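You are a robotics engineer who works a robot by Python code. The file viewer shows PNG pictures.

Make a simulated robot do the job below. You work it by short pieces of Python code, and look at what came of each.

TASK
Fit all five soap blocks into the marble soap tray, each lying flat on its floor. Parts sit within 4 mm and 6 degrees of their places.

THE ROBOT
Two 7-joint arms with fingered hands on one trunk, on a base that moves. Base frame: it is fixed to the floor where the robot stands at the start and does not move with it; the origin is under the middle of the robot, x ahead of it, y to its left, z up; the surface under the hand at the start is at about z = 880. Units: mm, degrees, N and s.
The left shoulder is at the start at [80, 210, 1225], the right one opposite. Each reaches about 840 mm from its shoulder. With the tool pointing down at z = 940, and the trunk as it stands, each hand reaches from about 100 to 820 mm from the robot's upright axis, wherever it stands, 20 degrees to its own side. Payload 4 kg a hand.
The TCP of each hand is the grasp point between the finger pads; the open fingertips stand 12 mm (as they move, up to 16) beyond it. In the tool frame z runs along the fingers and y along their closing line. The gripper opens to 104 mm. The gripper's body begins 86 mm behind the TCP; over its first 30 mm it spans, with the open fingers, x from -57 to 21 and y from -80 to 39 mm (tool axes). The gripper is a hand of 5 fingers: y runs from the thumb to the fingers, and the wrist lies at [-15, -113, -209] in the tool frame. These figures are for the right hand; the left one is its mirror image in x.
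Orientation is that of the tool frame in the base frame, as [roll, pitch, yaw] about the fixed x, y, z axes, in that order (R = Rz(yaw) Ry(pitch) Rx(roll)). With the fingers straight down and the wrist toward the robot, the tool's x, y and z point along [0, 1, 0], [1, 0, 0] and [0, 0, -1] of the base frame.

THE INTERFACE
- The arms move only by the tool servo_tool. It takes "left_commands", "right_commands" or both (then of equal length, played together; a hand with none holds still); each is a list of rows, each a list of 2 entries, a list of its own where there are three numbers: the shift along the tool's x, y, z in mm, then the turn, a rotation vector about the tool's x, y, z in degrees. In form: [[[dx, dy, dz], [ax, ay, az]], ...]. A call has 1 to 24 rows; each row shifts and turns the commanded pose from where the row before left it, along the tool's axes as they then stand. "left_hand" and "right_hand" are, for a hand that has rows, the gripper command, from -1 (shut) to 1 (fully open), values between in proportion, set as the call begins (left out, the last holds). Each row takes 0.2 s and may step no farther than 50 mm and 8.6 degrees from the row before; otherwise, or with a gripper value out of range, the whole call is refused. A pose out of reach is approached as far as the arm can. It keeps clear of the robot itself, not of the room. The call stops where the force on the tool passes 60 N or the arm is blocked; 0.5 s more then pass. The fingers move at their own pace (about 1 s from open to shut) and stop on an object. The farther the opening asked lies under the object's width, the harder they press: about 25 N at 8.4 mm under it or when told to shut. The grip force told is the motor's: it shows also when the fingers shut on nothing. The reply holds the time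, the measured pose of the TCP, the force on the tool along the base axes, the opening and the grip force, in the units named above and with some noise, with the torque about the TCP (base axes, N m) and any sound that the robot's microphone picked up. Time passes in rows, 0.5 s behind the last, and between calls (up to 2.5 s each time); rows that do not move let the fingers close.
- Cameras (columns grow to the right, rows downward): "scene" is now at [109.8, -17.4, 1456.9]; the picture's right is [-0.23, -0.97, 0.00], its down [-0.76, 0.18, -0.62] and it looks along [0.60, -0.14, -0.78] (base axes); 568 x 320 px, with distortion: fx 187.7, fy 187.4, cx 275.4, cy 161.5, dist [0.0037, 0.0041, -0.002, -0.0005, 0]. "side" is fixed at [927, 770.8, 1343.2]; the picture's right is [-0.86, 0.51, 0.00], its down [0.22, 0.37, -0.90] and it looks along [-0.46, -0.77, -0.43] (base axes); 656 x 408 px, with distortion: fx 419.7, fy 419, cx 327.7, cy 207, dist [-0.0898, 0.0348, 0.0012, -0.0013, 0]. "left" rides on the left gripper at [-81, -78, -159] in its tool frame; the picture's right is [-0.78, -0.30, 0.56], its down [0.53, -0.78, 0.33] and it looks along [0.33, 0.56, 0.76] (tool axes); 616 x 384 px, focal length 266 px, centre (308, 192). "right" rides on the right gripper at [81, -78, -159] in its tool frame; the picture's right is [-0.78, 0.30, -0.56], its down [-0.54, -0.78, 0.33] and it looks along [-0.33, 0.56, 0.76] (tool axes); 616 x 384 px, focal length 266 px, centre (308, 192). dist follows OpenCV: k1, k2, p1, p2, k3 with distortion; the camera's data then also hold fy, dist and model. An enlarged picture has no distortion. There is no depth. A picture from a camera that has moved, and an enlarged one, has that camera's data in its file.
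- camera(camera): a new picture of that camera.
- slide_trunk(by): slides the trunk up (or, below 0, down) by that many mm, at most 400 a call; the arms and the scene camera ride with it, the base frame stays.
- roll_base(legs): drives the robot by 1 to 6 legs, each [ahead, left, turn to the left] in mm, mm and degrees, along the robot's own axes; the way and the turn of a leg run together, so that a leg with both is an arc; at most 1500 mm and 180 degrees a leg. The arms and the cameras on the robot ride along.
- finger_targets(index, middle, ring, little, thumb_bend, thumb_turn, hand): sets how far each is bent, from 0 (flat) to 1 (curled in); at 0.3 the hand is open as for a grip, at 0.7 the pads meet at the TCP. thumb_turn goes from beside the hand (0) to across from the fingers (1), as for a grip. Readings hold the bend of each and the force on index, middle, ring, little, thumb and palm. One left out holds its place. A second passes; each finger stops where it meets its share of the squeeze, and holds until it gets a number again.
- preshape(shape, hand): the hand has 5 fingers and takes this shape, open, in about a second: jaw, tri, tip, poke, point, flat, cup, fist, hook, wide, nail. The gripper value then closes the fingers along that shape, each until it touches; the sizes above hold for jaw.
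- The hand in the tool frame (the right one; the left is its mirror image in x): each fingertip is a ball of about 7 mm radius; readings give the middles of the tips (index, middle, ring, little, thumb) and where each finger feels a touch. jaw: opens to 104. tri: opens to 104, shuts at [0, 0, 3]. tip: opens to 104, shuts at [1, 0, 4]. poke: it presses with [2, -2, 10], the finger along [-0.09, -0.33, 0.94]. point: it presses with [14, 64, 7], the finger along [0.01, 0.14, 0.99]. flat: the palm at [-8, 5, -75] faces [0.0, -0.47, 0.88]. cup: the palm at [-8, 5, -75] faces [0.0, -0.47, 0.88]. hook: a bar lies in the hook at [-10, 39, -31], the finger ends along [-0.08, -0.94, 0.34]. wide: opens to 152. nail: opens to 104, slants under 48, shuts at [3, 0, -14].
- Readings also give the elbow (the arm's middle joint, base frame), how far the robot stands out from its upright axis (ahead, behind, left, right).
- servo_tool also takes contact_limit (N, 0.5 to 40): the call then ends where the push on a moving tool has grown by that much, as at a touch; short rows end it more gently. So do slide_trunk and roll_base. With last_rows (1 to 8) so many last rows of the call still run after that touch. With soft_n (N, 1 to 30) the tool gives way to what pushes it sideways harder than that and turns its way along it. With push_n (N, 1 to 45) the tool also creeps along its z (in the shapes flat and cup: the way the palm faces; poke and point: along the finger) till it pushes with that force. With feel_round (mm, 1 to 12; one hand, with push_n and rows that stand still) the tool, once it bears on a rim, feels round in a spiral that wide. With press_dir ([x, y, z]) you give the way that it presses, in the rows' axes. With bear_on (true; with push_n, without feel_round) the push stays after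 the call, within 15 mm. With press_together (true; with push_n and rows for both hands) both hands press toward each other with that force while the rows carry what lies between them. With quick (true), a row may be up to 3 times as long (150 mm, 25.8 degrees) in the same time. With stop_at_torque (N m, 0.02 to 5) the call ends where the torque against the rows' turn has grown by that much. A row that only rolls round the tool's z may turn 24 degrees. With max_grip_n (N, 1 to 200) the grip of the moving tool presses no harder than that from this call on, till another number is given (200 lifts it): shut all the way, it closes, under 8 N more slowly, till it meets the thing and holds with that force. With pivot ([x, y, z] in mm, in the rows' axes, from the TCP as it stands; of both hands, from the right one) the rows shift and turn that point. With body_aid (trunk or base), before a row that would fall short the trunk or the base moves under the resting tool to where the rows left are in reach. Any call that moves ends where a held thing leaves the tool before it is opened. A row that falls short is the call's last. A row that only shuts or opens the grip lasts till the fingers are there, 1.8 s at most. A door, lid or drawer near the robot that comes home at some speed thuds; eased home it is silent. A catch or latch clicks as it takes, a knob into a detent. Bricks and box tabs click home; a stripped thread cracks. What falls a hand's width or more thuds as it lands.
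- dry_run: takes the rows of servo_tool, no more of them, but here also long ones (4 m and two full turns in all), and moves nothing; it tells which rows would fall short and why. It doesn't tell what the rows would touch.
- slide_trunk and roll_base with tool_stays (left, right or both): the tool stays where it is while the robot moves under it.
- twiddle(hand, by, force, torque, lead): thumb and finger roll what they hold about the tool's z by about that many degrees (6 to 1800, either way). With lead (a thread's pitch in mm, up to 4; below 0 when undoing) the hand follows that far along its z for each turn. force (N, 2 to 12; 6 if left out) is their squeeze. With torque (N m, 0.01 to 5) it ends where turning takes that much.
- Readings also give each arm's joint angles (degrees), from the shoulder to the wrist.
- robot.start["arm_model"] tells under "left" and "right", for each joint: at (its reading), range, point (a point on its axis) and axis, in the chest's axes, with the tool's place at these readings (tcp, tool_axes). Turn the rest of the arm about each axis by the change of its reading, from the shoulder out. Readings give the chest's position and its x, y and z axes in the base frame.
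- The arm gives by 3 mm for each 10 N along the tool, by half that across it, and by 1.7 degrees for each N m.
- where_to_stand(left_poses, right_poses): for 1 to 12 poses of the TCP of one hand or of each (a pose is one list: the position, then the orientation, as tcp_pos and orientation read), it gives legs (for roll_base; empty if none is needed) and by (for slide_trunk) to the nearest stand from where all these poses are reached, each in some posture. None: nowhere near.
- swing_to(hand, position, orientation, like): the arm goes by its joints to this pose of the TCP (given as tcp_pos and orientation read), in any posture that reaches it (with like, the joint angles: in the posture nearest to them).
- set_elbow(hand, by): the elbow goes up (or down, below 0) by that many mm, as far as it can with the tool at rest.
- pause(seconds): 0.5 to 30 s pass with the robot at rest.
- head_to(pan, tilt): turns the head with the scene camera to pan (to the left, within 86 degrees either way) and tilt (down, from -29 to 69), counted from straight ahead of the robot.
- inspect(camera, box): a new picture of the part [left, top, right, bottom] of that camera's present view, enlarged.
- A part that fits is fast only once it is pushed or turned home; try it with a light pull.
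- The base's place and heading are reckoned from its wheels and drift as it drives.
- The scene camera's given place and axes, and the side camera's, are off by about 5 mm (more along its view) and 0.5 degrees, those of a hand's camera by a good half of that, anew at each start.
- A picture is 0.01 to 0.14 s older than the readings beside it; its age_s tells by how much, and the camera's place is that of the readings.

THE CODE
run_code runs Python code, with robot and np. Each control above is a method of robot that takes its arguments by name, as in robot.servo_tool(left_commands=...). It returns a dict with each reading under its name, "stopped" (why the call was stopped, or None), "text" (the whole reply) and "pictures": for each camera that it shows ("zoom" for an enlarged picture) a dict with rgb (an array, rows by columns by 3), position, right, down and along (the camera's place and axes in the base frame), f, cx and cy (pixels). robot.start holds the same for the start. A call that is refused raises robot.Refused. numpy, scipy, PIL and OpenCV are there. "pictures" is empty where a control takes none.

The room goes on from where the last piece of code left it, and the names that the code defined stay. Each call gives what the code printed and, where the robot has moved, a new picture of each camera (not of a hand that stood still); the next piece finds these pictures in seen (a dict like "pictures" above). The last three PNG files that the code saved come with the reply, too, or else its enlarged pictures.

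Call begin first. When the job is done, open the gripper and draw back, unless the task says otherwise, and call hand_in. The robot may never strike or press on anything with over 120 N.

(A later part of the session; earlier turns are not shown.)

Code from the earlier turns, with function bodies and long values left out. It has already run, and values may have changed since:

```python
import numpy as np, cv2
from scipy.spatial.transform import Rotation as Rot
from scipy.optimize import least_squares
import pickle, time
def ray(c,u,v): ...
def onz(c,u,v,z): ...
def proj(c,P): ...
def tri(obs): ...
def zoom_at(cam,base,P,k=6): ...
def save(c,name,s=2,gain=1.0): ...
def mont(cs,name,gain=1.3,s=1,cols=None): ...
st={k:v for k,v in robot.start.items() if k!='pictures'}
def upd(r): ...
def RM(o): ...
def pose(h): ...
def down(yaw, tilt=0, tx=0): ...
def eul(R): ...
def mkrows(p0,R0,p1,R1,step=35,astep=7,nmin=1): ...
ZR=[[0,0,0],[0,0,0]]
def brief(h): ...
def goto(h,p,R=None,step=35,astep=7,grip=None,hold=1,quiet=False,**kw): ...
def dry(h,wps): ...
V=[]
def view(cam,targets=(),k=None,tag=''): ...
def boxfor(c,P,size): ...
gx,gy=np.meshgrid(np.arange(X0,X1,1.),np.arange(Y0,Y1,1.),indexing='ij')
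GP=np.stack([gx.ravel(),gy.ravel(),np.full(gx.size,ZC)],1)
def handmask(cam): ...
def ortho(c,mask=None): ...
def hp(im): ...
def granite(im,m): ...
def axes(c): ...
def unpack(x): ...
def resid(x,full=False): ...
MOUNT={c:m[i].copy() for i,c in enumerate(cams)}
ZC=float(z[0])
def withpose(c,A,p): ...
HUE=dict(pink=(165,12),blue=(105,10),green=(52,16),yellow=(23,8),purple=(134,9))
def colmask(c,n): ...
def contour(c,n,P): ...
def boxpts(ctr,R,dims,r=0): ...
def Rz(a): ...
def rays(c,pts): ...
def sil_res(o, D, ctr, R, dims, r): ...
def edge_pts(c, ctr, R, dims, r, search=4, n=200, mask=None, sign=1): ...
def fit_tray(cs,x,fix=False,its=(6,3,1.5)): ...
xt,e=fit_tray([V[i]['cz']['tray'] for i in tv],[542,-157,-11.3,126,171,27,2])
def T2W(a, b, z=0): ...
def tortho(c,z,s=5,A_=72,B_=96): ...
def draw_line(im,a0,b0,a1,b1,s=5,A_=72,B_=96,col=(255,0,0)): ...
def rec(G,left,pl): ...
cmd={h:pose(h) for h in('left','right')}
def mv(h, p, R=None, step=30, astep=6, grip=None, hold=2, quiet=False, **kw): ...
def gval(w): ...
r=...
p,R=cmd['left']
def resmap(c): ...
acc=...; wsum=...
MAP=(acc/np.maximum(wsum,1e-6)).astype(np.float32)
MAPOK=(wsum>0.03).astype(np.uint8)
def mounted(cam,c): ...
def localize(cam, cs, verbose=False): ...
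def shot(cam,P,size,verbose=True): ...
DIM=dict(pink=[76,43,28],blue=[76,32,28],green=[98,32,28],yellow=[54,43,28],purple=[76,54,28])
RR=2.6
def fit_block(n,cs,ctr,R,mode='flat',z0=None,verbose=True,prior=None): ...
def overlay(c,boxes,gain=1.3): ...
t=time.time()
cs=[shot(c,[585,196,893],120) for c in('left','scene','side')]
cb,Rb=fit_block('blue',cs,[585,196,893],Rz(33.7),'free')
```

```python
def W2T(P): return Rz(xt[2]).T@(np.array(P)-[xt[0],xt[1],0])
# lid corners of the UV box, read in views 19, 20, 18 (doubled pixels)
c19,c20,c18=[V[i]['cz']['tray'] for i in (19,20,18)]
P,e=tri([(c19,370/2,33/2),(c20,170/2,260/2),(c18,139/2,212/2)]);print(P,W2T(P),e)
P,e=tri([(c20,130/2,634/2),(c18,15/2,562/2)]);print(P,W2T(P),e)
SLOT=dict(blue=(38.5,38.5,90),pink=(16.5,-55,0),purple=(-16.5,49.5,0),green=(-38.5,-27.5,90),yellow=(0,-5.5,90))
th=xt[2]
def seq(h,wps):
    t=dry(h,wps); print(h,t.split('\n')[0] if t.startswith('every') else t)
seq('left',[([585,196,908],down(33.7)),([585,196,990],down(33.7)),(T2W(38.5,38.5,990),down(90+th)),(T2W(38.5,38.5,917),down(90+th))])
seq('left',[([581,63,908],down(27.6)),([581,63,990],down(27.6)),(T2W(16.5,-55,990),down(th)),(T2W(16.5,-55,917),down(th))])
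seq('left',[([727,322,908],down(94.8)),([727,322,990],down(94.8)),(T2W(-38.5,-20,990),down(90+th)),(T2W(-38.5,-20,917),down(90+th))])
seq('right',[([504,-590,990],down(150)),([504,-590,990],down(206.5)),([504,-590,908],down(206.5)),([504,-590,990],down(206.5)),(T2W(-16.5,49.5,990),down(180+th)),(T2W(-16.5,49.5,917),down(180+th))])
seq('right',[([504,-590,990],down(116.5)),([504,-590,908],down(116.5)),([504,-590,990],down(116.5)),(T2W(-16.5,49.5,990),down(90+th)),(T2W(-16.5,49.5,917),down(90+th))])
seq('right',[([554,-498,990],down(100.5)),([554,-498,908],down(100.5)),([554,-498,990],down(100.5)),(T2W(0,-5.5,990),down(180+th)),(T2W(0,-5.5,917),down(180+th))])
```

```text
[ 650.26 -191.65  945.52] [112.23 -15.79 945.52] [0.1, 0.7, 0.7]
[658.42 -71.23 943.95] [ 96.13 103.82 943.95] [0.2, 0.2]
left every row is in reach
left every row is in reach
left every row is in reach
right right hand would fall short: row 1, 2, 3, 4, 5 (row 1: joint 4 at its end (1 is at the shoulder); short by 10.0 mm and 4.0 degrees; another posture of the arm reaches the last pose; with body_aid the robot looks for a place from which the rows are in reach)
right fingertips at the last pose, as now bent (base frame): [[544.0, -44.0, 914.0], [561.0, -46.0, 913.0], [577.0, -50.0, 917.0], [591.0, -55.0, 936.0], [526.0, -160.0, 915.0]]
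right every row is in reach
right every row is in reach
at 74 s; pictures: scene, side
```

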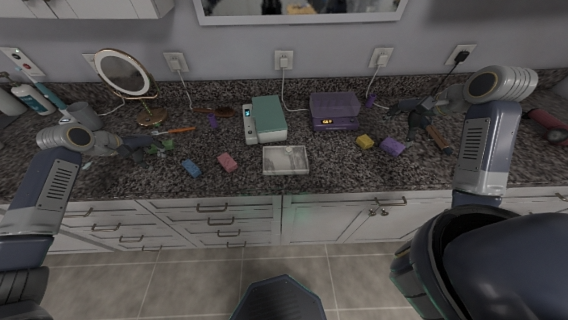

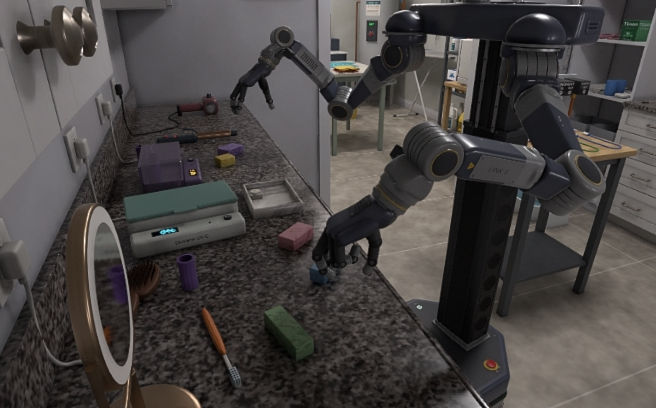

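```python
def settle(h,p,R,n=2,tol=0.7):
    # corrects the commanded pose till the reading is at p, R
    for i in range(n):
        pm,Rm=pose(h); dp=np.array(p)-pm; dR=R@Rm.T
        if np.linalg.norm(dp)<tol and np.degrees(Rot.from_matrix(dR).magnitude())<0.4: break
        mv(h,cmd[h][0]+dp,dR@cmd[h][1],hold=3,quiet=True)
    cmd[h]=(np.array(p,float),R)
    brief(h)
Rg=down(33.7,-1.5)
mv('left',[585.4,196.3,955],Rg,grip=gval(52),hold=3)
mv('left',[585.4,196.3,928],Rg,hold=3)
settle('left',[585.4,196.3,928],Rg)
mv('left',[585.4,196.3,907],Rg,step=4,contact_limit=4,hold=3)
print(st['left_fingertips'])
cs=[shot(c,[585,196,900],130,False) for c in('left','scene','side')]
mont(cs,'a.png',cols=2)
```

```text
left pos [586.9, 197.0, 956.1] ori [178.7, 0.1, 33.5] F [0.4, 0.7, 0.4] w 50.4 gf 0.1 stop None
left pos [585.5, 197.3, 928.4] ori [178.8, 0.1, 33.6] F [0.4, -0.7, -0.4] w 50.4 gf 0.2 stop None
left pos [584.5, 195.8, 928.8] ori [178.4, -0.2, 33.6] F [-0.2, 1.1, 0.1] w 50.4 gf 0.0 stop None
left pos [585.5, 197.0, 905.2] ori [178.4, 0.1, 33.9] F [0.1, -0.5, -0.5] w 50.4 gf 0.1 stop None
[[-8.7, 33.1, 4.2], [9.2, 32.7, 3.5], [24.4, -7.3, -55.9], [35.7, -8.0, -62.7], [0.2, -33.8, 2.6]]
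at 81 s; pictures: scene, left, side, a.png
```

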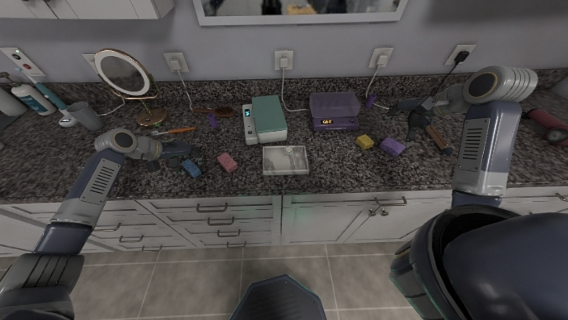

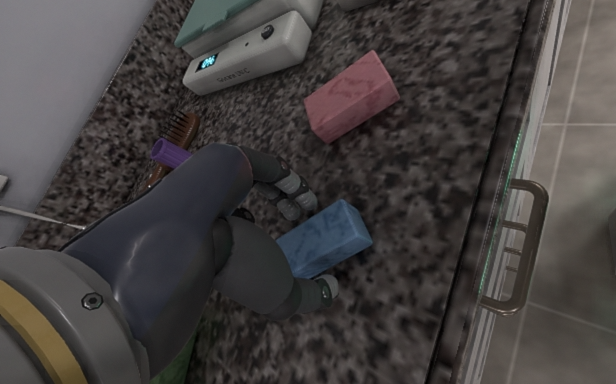

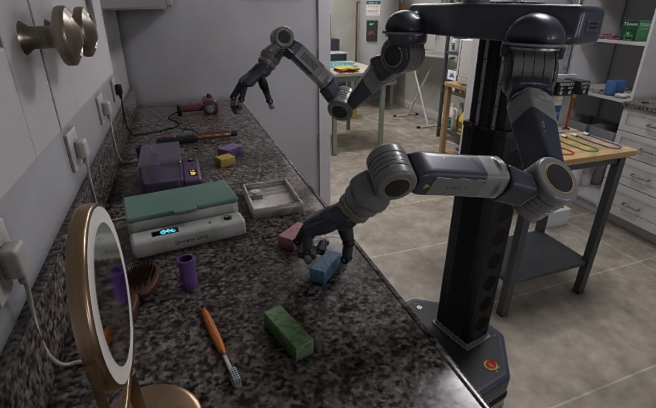

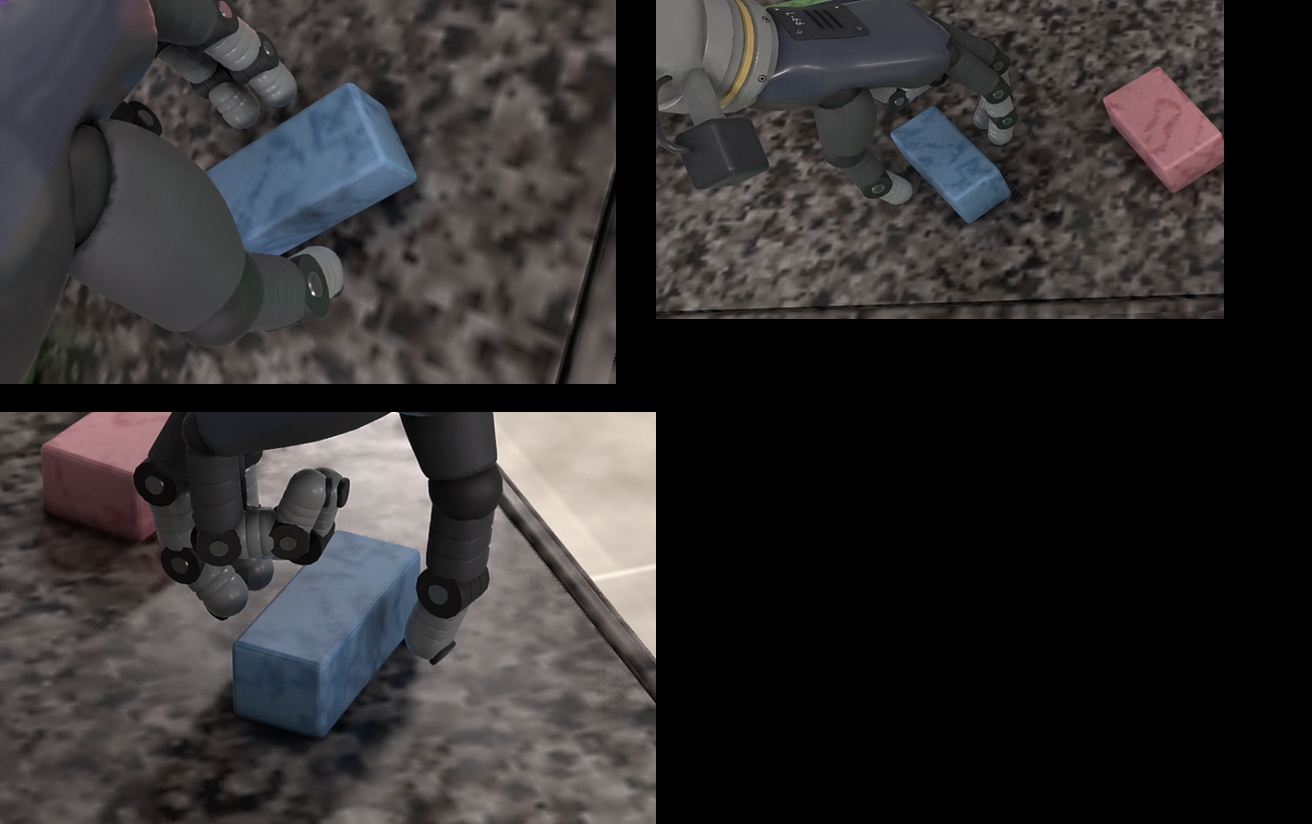

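```python
TC={}
for h in('left','right'):
    ps=[];Rs=[]
    for v in V:
        if v['cam']==h:
            p,R=v['tcp']; ps.append(R.T@(v['cb']['position']-p)); Rs.append(R.T@axes(v['cb']))
            
    TC[h]=(np.mean(ps,0),Rot.from_matrix(np.array(Rs)).mean().as_matrix())
    print(h,TC[h][0],np.std(ps,0),np.std([v['tcp'][1].T@(v['base']['position']-v['tcp'][0]) for v in V if v['cam']==h],0))
def tcp_vis(c):
    h=c['cam']; R=axes(c)@TC[h][1].T
    return c['position']-R@TC[h][0],R
p,R=tcp_vis(cs[0]);print(p,eul(R))
```

```text
left [ -83.44  -80.89 -157.96] [0.67 0.9  0.68] [0.85 0.97 1.27]
right [  82.19  -76.16 -160.89] [1.   1.06 0.69] [1.1  1.23 0.65]
[585.02 195.41 906.68] [178.41   0.17  33.81]
at 81 s; pictures: none, as the robot has not moved
```

```python
r=upd(robot.servo_tool(left_commands=[ZR]*6,left_hand=-1,max_grip_n=10)); brief('left'); print(st['left_finger forces'],st['left_fingertips'])
p,R=cmd['left']
mv('left',p+[0,0,12],step=4); mv('left',p+[0,0,45],step=10,hold=3)
print(st['left_finger forces'],st['left_fingertips'])
def look(n,h,ctr,R,cams_=None,size=130,show='a.png',verbose=True):
    cs=[shot(c,ctr,size,False) for c in (cams_ or (h,'scene','side'))]
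    c_,R_=fit_block(n,cs,ctr,R,'free',verbose=verbose)
    p,Rt=tcp_vis(cs[0])
    if verbose:
        print(' tcp',p,eul(Rt),'cmd',cmd[h][0],eul(cmd[h][1]))
        print(' in hand',Rt.T@(c_-p),eul(Rt.T@R_),' in tray',W2T(c_),'yaw',round(eul(R_)[2]-xt[2],2))
    if show: mont([overlay(c,[(c_,R_,DIM[n])]) for c in cs],show,1,cols=2)
    return c_,R_,p,Rt,cs
cb,Rb,pt,Rt,cs=look('blue','left',[585.4,196.3,893+45],Rz(33.7))
```

```text
left pos [585.5, 197.0, 905.3] ori [178.4, 0.1, 33.9] F [-0.5, 0.1, -0.9] w 25.2 gf 10.0 stop None
[6.6, 4.2, 0.0, 0.0, 10.9, 0.0] [[-9.5, 18.1, 3.3], [9.4, 19.1, 3.4], [24.8, -5.3, -65.3], [36.6, -6.1, -69.9], [0.2, -23.6, 2.5]]
left pos [585.5, 195.3, 919.3] ori [178.1, 0.1, 33.8] F [-0.3, 0.0, 1.9] w 17.6 gf 4.4 stop None
left pos [583.1, 195.7, 925.9] ori [178.4, 0.2, 33.9] F [0.0, -0.3, -0.2] w 4.0 gf 0.0 stop stopped in row 3 (left hand): the held thing left the tool; the commanded pose is now the measured one
[0.0, 0.0, 0.0, 0.1, 0.0, 0.1] [[-9.1, 7.0, 4.2], [8.7, 9.3, 4.1], [24.6, -7.3, -56.5], [36.2, -9.5, -62.3], [-0.1, -12.4, 3.3]]
blue ctr [575.28 199.09 897.99] rpy [-1.6   2.03 29.5 ] [('scene', 47, 79, -0.03)]
 tcp [583.44 194.9  926.43] [178.39   0.2   33.79] cmd [583.1 195.7 925.9] [178.4   0.2  33.9]
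 in hand [-4.35 -8.82 28.23] [-179.98   -1.95    4.24]  in tray [-39.43 352.04 897.99] yaw 41.04
at 86 s; pictures: scene, left, side, a.png
```

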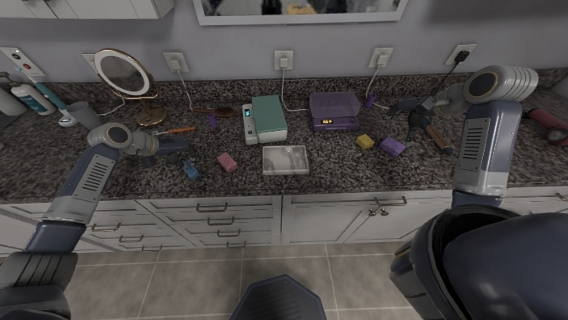

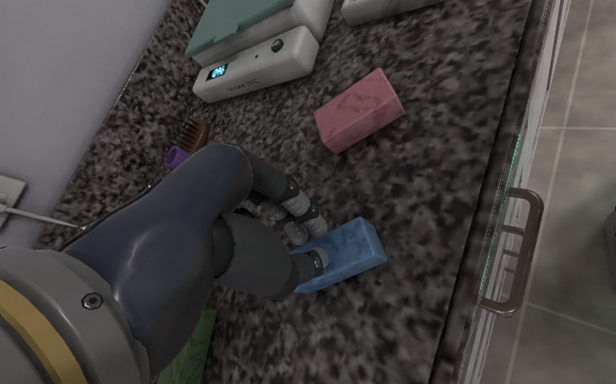

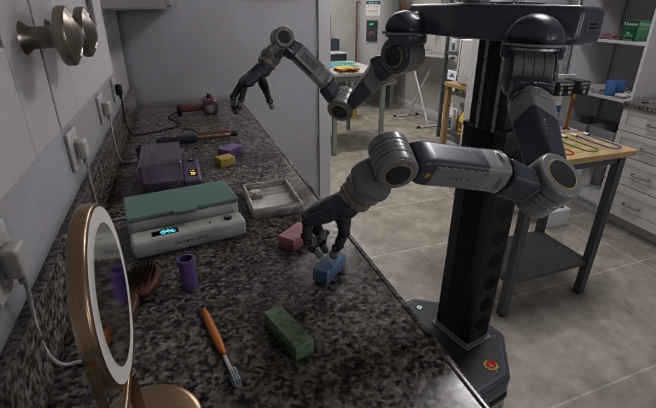

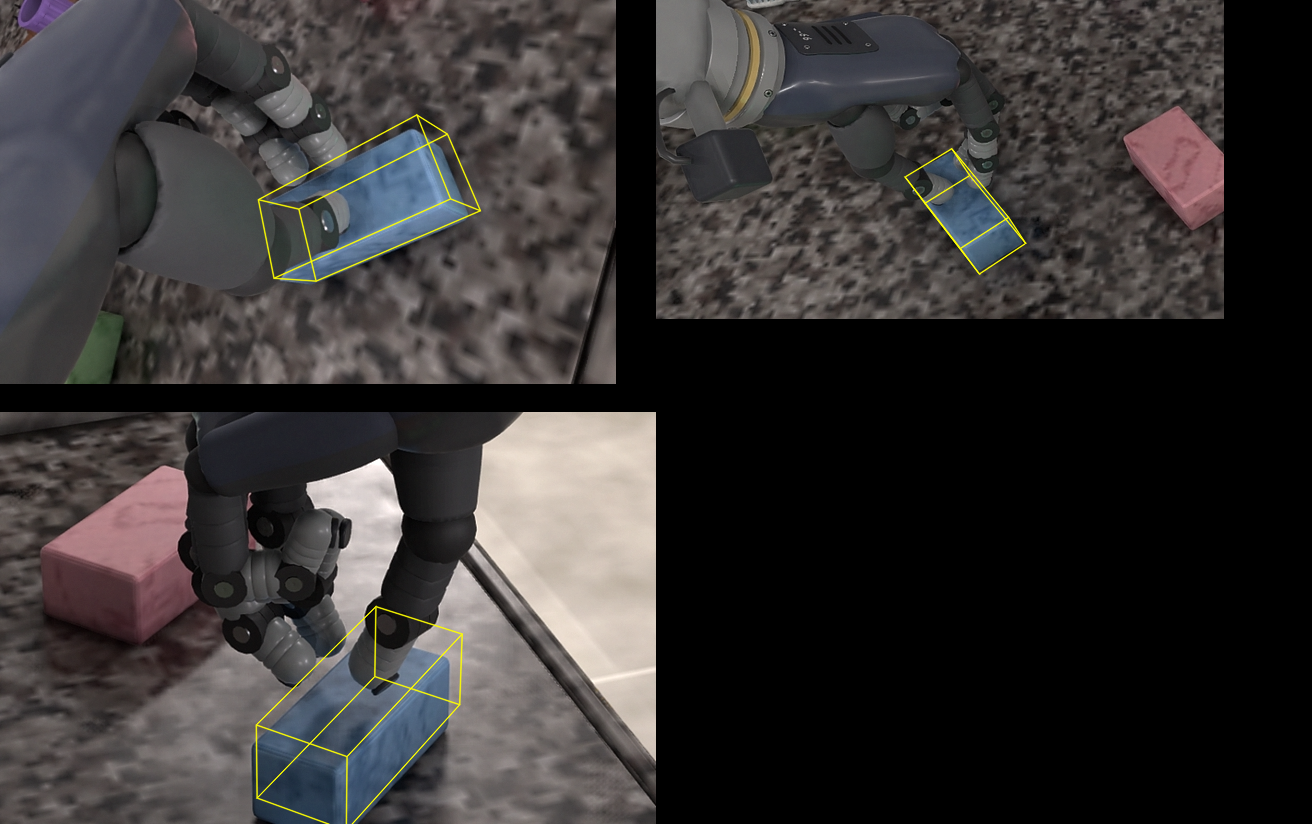

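```python
mv('left',[590,270,965],down(45),grip=gval(56),hold=3)
cs=[shot(c,[575,199,893],130,False) for c in('left','scene','side')]
for d in ([76,32,28],[76,28,32]):
    DIM['t']=d;HUE['t']=HUE['blue']
    c_,R_=fit_block('t',cs,[575,199,893],Rz(30),z0=ZC+(d[2]-28)/2)
c_,R_=fit_block('blue',cs,[575,199,893],Rz(30),z0=ZC)
mont([overlay(c,[(c_,R_,DIM['blue'])]) for c in cs],'a.png',1,cols=2)
```

```text
left pos [591.3, 270.4, 965.3] ori [-179.9, -0.2, 44.8] F [0.7, -0.3, -0.7] w 53.2 gf 0.1 stop None
t ctr [579.48 201.46 893.05] rpy [ 0.    0.   29.82] [('left', 168, 169, -0.11), ('scene', 52, 69, -0.35), ('side', 126, 145, -0.09)]
t ctr [578.67 202.93 895.05] rpy [ 0.    0.   29.59] [('left', 87, 169, 0.27), ('scene', 33, 69, -0.16), ('side', 89, 145, 0.1)]
blue ctr [579.48 201.46 893.05] rpy [ 0.    0.   29.82] [('left', 168, 169, -0.11), ('scene', 52, 69, -0.35), ('side', 126, 145, -0.09)]
at 87 s; pictures: scene, left, side, a.png
```

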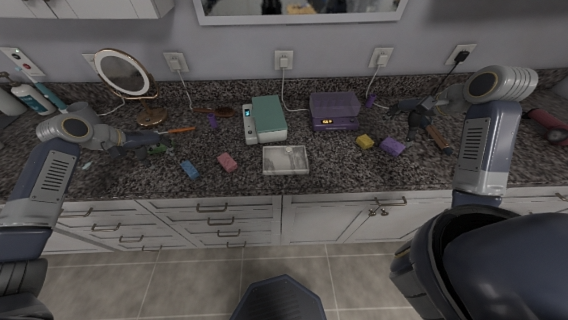

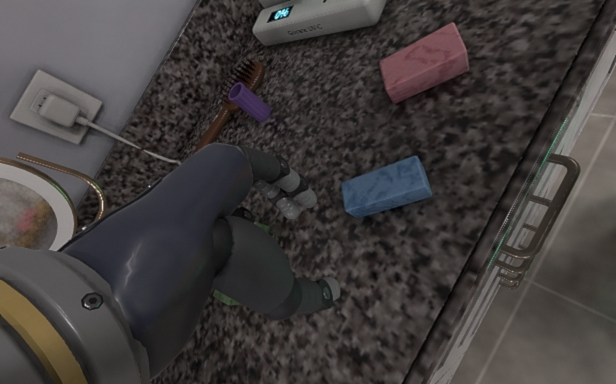

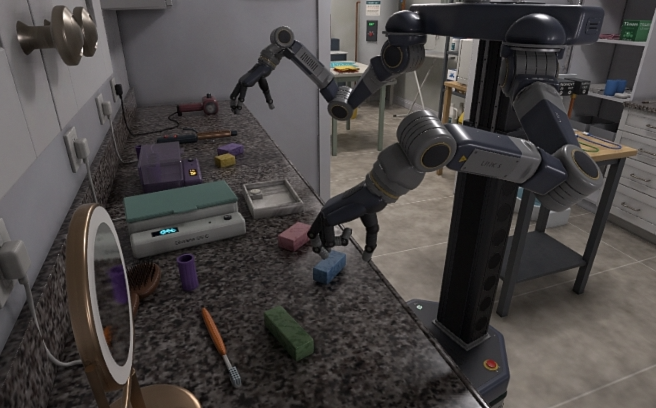

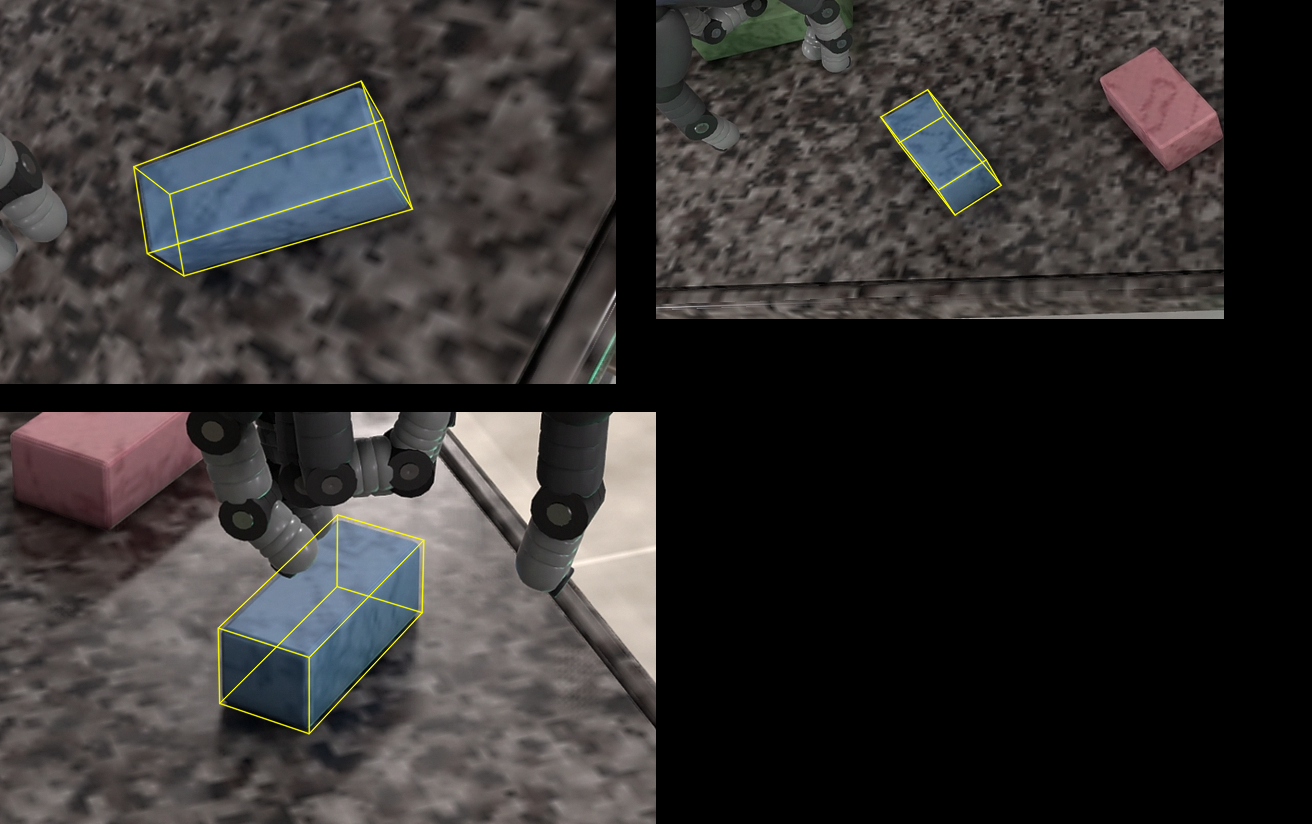

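```python
def approach(h,xy,Rg,zg,w,cams_=None):
    P=np.array([xy[0],xy[1],0.])
    mv(h,P+[0,0,955],Rg,grip=gval(w),hold=2,quiet=True)
    mv(h,P+[0,0,930],Rg,hold=4,quiet=True)
    c=shot(h,P+[0,0,900],130,False); p,R=tcp_vis(c)
    print('off',p-cmd[h][0],Rot.from_matrix(R@cmd[h][1].T).as_rotvec(degrees=True))
    cmd[h]=(p,R)
    mv(h,P+[0,0,926],Rg,hold=1,quiet=True)
    mv(h,P+[0,0,zg],Rg,step=4,contact_limit=4,hold=3)
    c=shot(h,P+[0,0,900],130,False); p,R=tcp_vis(c); print('tcp',p,eul(R))
approach('left',[579.5,201.5],down(29.8,-1.5),902.5,52)
r=upd(robot.servo_tool(left_commands=[ZR]*8,left_hand=-1,max_grip_n=6)); brief('left'); print(st['left_finger forces'],st['left_fingertips'])
print([l for l in r['text'].split('\n') if 'touch' in l])
cb,Rb,pt,Rt,cs=look('blue','left',[579.5,201.5,893],Rz(29.8),size=100)
mont(cs,'b.png',cols=2)
```

```text
off [ 0.81 -0.62 -0.17] [ 0.2   0.05 -0.13]
left pos [579.8, 204.5, 903.8] ori [178.7, -0.1, 29.7] F [0.3, 0.0, -0.1] w 52.4 gf 0.1 stop None
tcp [580.19 202.59 904.52] [178.74   0.    29.67]
left pos [579.9, 204.5, 903.9] ori [178.7, -0.1, 29.8] F [-0.5, 0.0, -0.4] w 25.2 gf 5.8 stop None
[3.8, 3.0, 0.1, 0.0, 6.8, 0.0] [[-9.0, 19.3, 5.4], [9.3, 19.6, 4.1], [25.7, -5.2, -65.7], [36.5, -7.2, -69.8], [0.7, -22.4, 2.8]]
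['left_touch: [[-8.8, 13.9, 3.9], [9.0, 15.5, 3.8], -, -, [0.6, -18.4, 3.0]]']
blue ctr [578.08 204.55 893.21] rpy [ 0.5  -0.18 28.03] [('left', 116, 166, -0.03), ('scene', 47, 73, -0.21), ('side', 76, 134, -0.02)]
 tcp [580.34 202.58 904.57] [178.71  -0.01  29.67] cmd [579.5 201.5 902.5] [178.5   0.   29.8]
 in hand [-0.99 -3.08 11.3 ] [-178.2     0.14    1.64]  in tray [-37.78 357.94 893.21] yaw 39.57
at 95 s; pictures: scene, left, side, a.png, b.png
```

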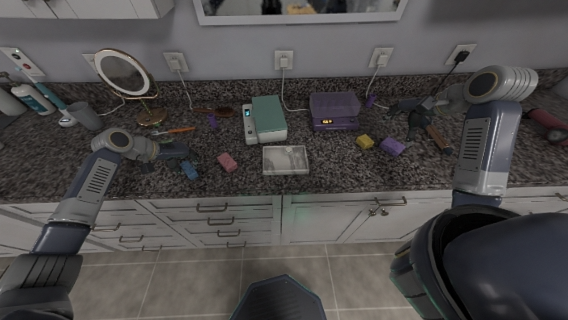

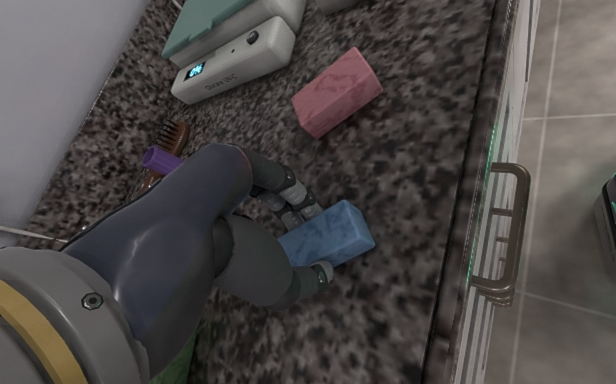

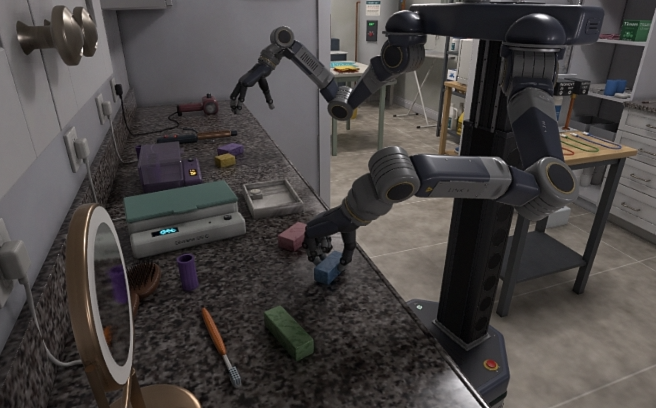

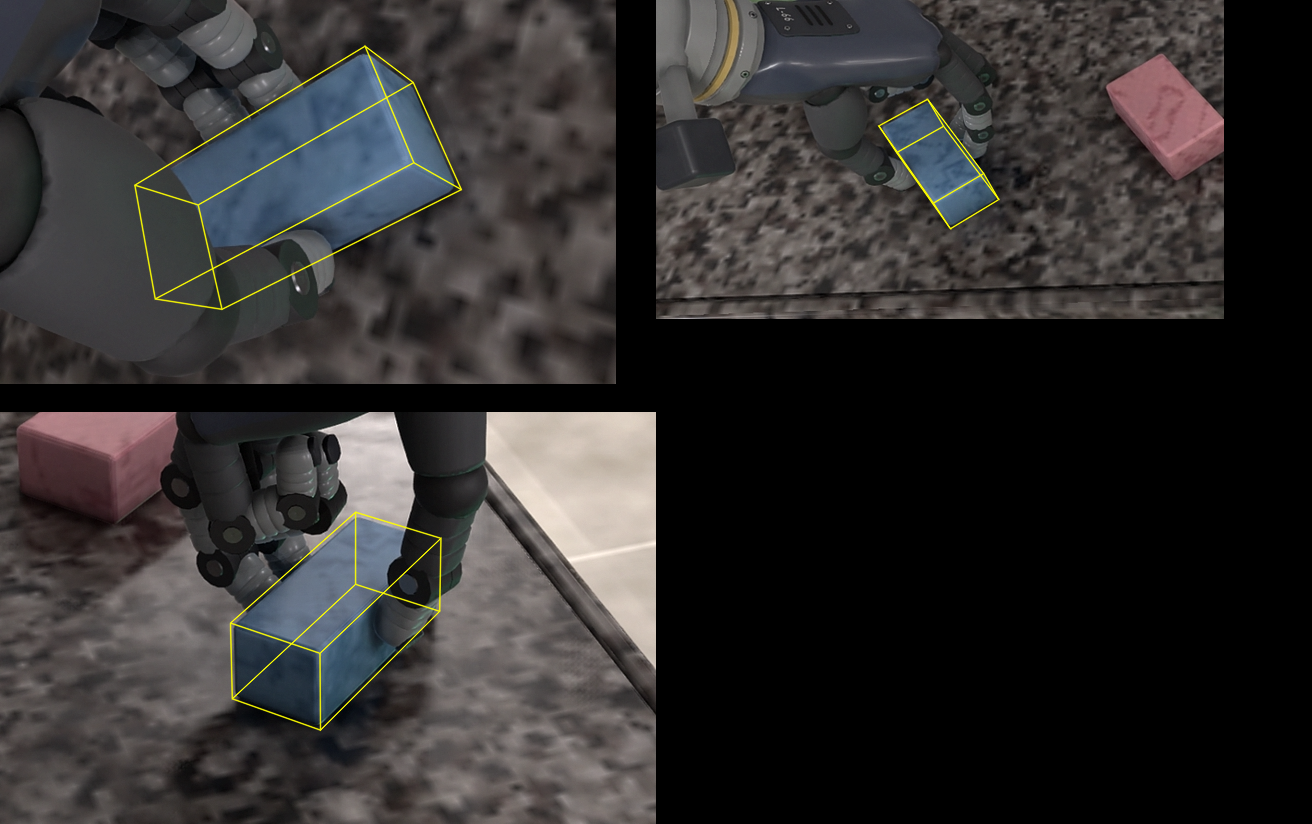

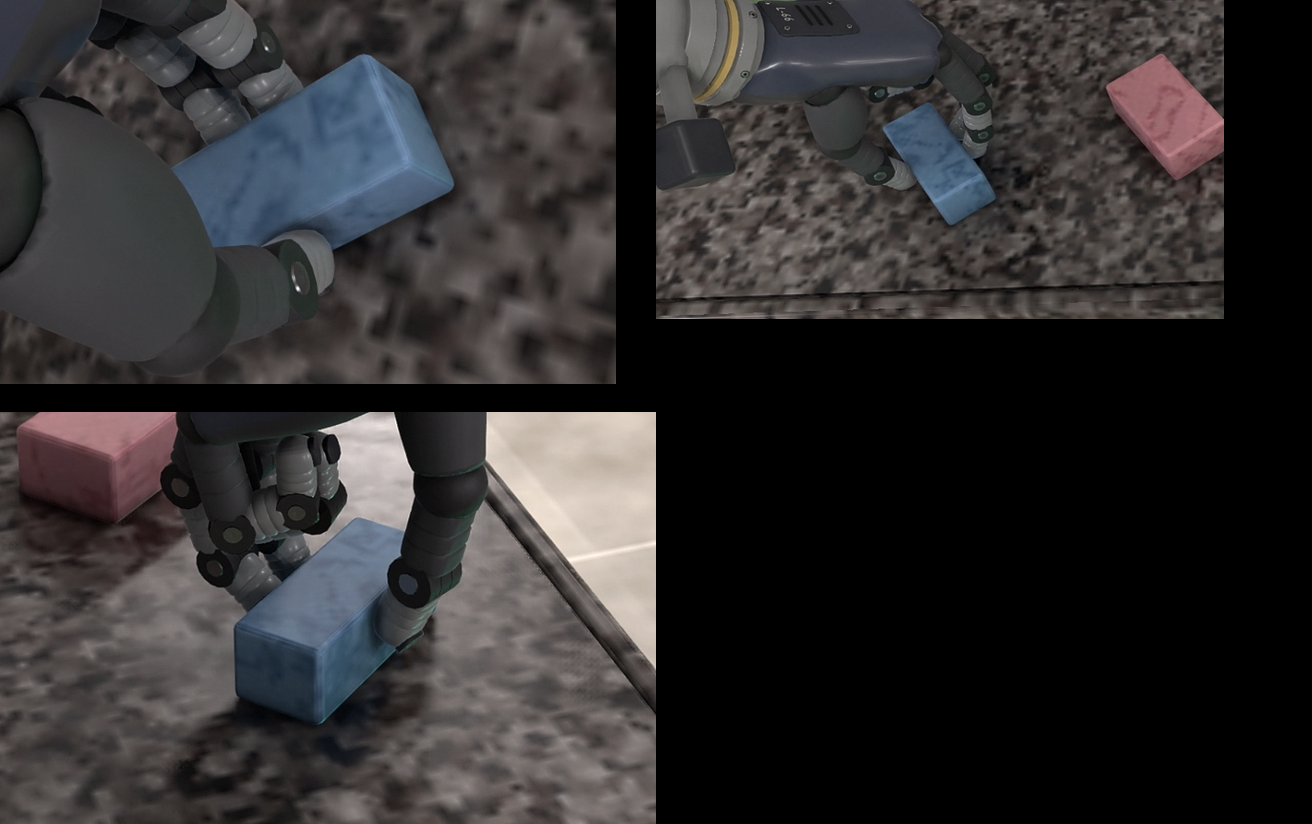

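```python
def fing(h): print('  ff',st[h+'_finger forces'],'touch',st.get(h+'_touch'),'w',st[h+'_gripper_width'])
p,R=cmd['left']
mv('left',p+[0,0,6],step=2,hold=3); fing('left')
cb,Rb,pt,Rt,cs=look('blue','left',cb+[0,0,5],Rb,size=100,show=None)
upd(robot.pause(seconds=3)); fing('left')
cb,Rb,pt,Rt,cs=look('blue','left',cb,Rb,size=100)
```

```text
left pos [580.8, 202.8, 909.1] ori [178.7, -0.1, 29.7] F [-0.3, 0.5, -0.5] w 25.1 gf 6.2 stop None
  ff [3.7, 2.8, 0.1, 0.0, 6.7, 0.0] touch [[-9.7, 14.1, 3.8], [9.2, 15.2, 3.5], None, None, [0.5, -18.3, 3.2]] w 25.1
blue ctr [578.13 203.94 898.03] rpy [ 0.67  0.19 27.77] [('left', 115, 164, -0.01), ('scene', 44, 73, -0.23), ('side', 77, 135, -0.05)]
 tcp [580.4  202.06 909.6 ] [178.67  -0.07  29.66] cmd [579.5 201.5 908.5] [178.5   0.   29.8]
 in hand [-1.06 -3.03 11.51] [-178.01   -0.31    1.89]  in tray [-37.6  357.36 898.03] yaw 39.31
  ff [3.8, 3.0, 0.0, 0.0, 6.7, 0.0] touch [[-8.4, 14.0, 4.0], [8.8, 13.7, 3.9], None, None, [-1.3, -17.4, 3.0]] w 25.6
blue ctr [577.64 203.87 898.09] rpy [ 0.21 -0.76 29.15] [('left', 112, 163, -0.02), ('scene', 40, 73, -0.23), ('side', 77, 134, -0.03)]
 tcp [580.36 202.06 909.54] [178.67  -0.06  29.66] cmd [579.5 201.5 908.5] [178.5   0.   29.8]
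 in hand [-1.48 -3.19 11.38] [-178.46    0.68    0.53]  in tray [-38.07 357.19 898.09] yaw 40.69
at 99 s; pictures: scene, left, side, a.png
```

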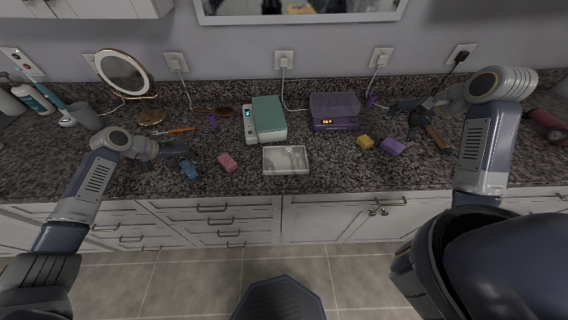

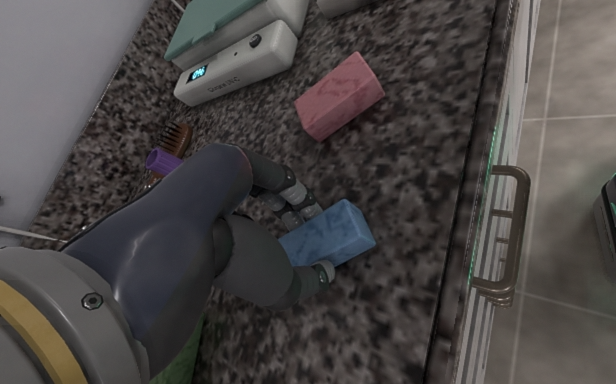

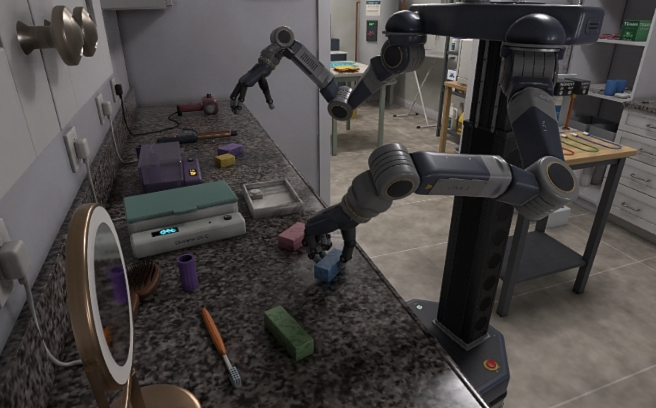

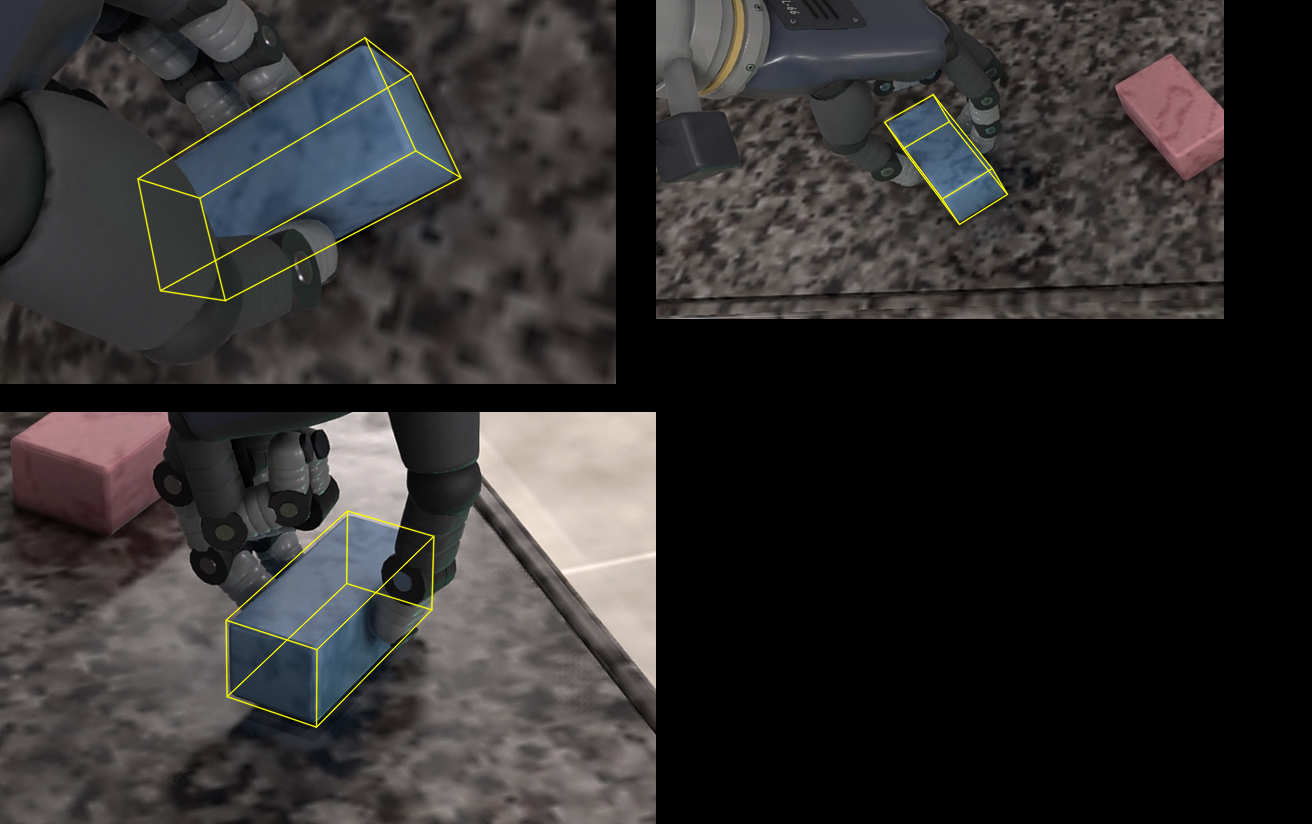

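```python
def tcp_for(cT,RT,cb,Rb,pt,Rt):
    dR=RT@Rb.T
    return np.array(cT)+dR@(pt-cb),dR@Rt
p,R=cmd['left']
mv('left',p+[0,0,20],step=5,hold=1);mv('left',p+[0,0,55],step=10,hold=1); fing('left')
cT=T2W(36,38.8,940);RT=Rz(th+90)
p1,R1=tcp_for(cT,RT,cb,Rb,pt,Rt); print(p1,eul(R1))
if not st['stopped']:
    mv('left',[p1[0]-15,p1[1],965],R1,step=18,astep=3,hold=1); fing('left')
if not st['stopped']:
    mv('left',p1,R1,step=6,hold=4); fing('left')
cb,Rb,pt,Rt,cs=look('blue','left',cT,RT,size=130)
```

```text
left pos [579.0, 203.6, 929.1] ori [178.7, -0.1, 29.7] F [0.6, 0.9, -0.9] w 25.6 gf 5.8 stop None
left pos [581.1, 204.5, 963.6] ori [178.7, -0.1, 29.8] F [-1.1, 0.3, -0.2] w 25.4 gf 6.4 stop None
  ff [3.6, 3.1, 0.0, 0.0, 6.7, 0.0] touch [[-9.2, 15.1, 3.6], [8.7, 13.9, 4.6], None, None, [-1.3, -17.5, 2.9]] w 25.4
[ 589.64 -121.87  951.44] [178.47   0.7   78.97]
left pos [576.0, -121.3, 965.7] ori [178.1, 0.6, 79.1] F [0.6, -0.3, -1.0] w 25.4 gf 5.9 stop None
  ff [3.6, 3.1, 0.0, 0.0, 6.8, 0.0] touch [[-8.8, 14.2, 4.1], [7.9, 13.7, 3.8], None, None, [-1.1, -17.7, 2.9]] w 25.4
left pos [590.5, -120.3, 952.1] ori [178.1, 0.6, 79.1] F [0.2, 0.3, -0.5] w 25.4 gf 6.3 stop None
  ff [3.7, 3.3, 0.1, 0.0, 7.0, 0.1] touch [[-9.3, 13.7, 4.2], [8.4, 14.1, 3.6], None, None, [-0.9, -18.4, 3.2]] w 25.4
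blue ctr [ 587.02 -119.9   941.61] rpy [ 0.27 -0.29 77.37] [('left', 58, 129, -0.13), ('scene', 28, 52, -0.45), ('side', 75, 99, -0.05)]
 tcp [ 589.69 -119.22  953.11] [178.07   0.53  79.03] cmd [ 589.64 -121.87  951.44] [178.47   0.7   78.97]
 in hand [-1.07 -2.88 11.42] [-177.78    0.76    1.69]  in tray [ 35.91  41.84 941.61] yaw 88.91
at 108 s; pictures: scene, left, side, a.png
```

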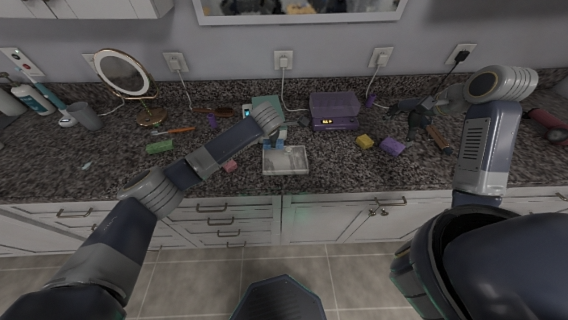

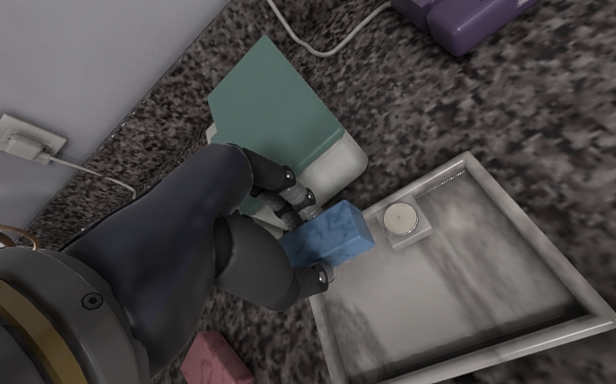

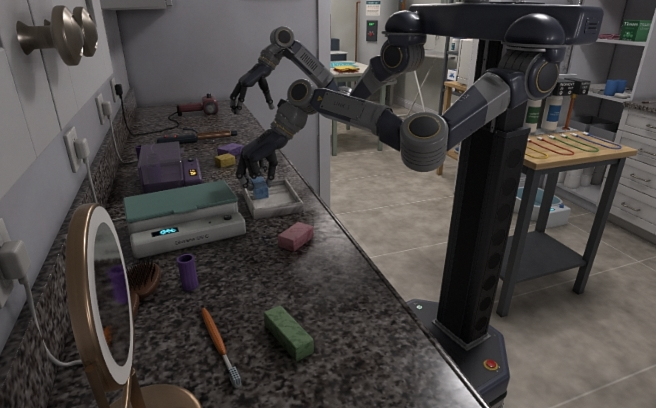

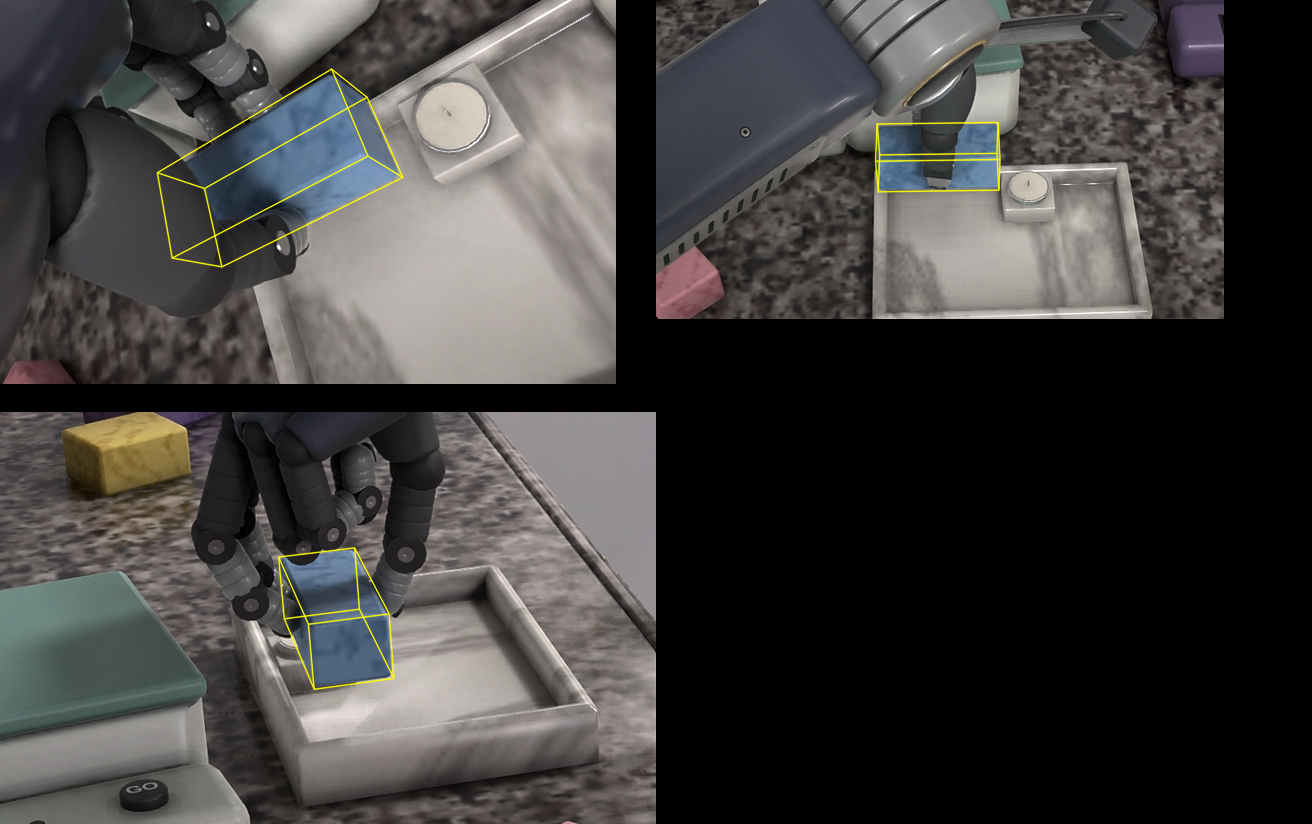

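```python
HS={}
def nudge(h,cT,RT,cb,Rb,gain=1.0,step=3,rot=True,**kw):
    p,R=cmd[h]
    rv=Rot.from_matrix(RT@Rb.T).as_rotvec()*gain*(1 if rot else 0)
    dR=Rot.from_rotvec(rv).as_matrix()
    pt_=HS['pt']
    newp=p+(np.array(cT)-cb)*np.array([gain,gain,1])+(dR@(pt_-cb)-(pt_-cb))
    return mv(h,newp,dR@R,step=step,astep=1,hold=4,quiet=True,**kw)
def servo(n,h,a,b,z,yaw,its=2,tol=0.35,atol=0.35,cams_=None,**kw):
    global cb,Rb,pt,Rt,cs
    cT=T2W(a,b,z);RT=Rz(xt[2]+yaw)
    for i in range(its):
        HS['pt']=pt
        r=nudge(h,cT,RT,cb,Rb,**kw)
        guess=cT if not r['stopped'] else cb+(np.array(st[h+'_tcp_pos'])-pt)
        cb,Rb,pt,Rt,cs=look(n,h,guess,RT,cams_,size=130,verbose=False)
        e=W2T(cb)-[a,b,z]; ang=Rot.from_matrix(Rz(xt[2]).T@Rb@RT.T@Rz(xt[2])).as_rotvec(degrees=True)
        print('block',W2T(cb),'ang',ang,'inhand',Rt.T@(cb-pt),'F',st[h+'_force'],'ff',st[h+'_finger forces'])
        if r['stopped'] or (np.abs(e[:2]).max()<tol and abs(ang[2])<atol and abs(e[2])<1.5): break
    return r
r=servo('blue','left',37.5,38.8,932,90,its=1)
r=servo('blue','left',37.5,38.8,923,90,its=3,contact_limit=2)
mont(cs,'b.png',cols=2)
```

```text
block [ 37.67  38.77 931.8 ] ang [ 0.04 -0.31 -0.14] inhand [-1.1  -2.8  11.67] F [0.9, -0.2, -1.4] ff [3.7, 3.2, 0.1, 0.0, 6.8, 0.0]
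block [ 37.98  39.49 923.24] ang [0.3  0.09 0.4 ] inhand [-1.05 -2.82 11.64] F [-0.4, -1.0, 0.2] ff [3.7, 3.3, 0.0, 0.0, 6.8, 0.1]
block [ 37.79  38.73 922.92] ang [-0.14 -0.25 -0.11] inhand [-1.01 -2.78 11.7 ] F [-0.3, -0.2, -1.1] ff [3.7, 3.3, 0.1, 0.0, 6.8, 0.0]
at 113 s; pictures: scene, left, side, a.png, b.png
```

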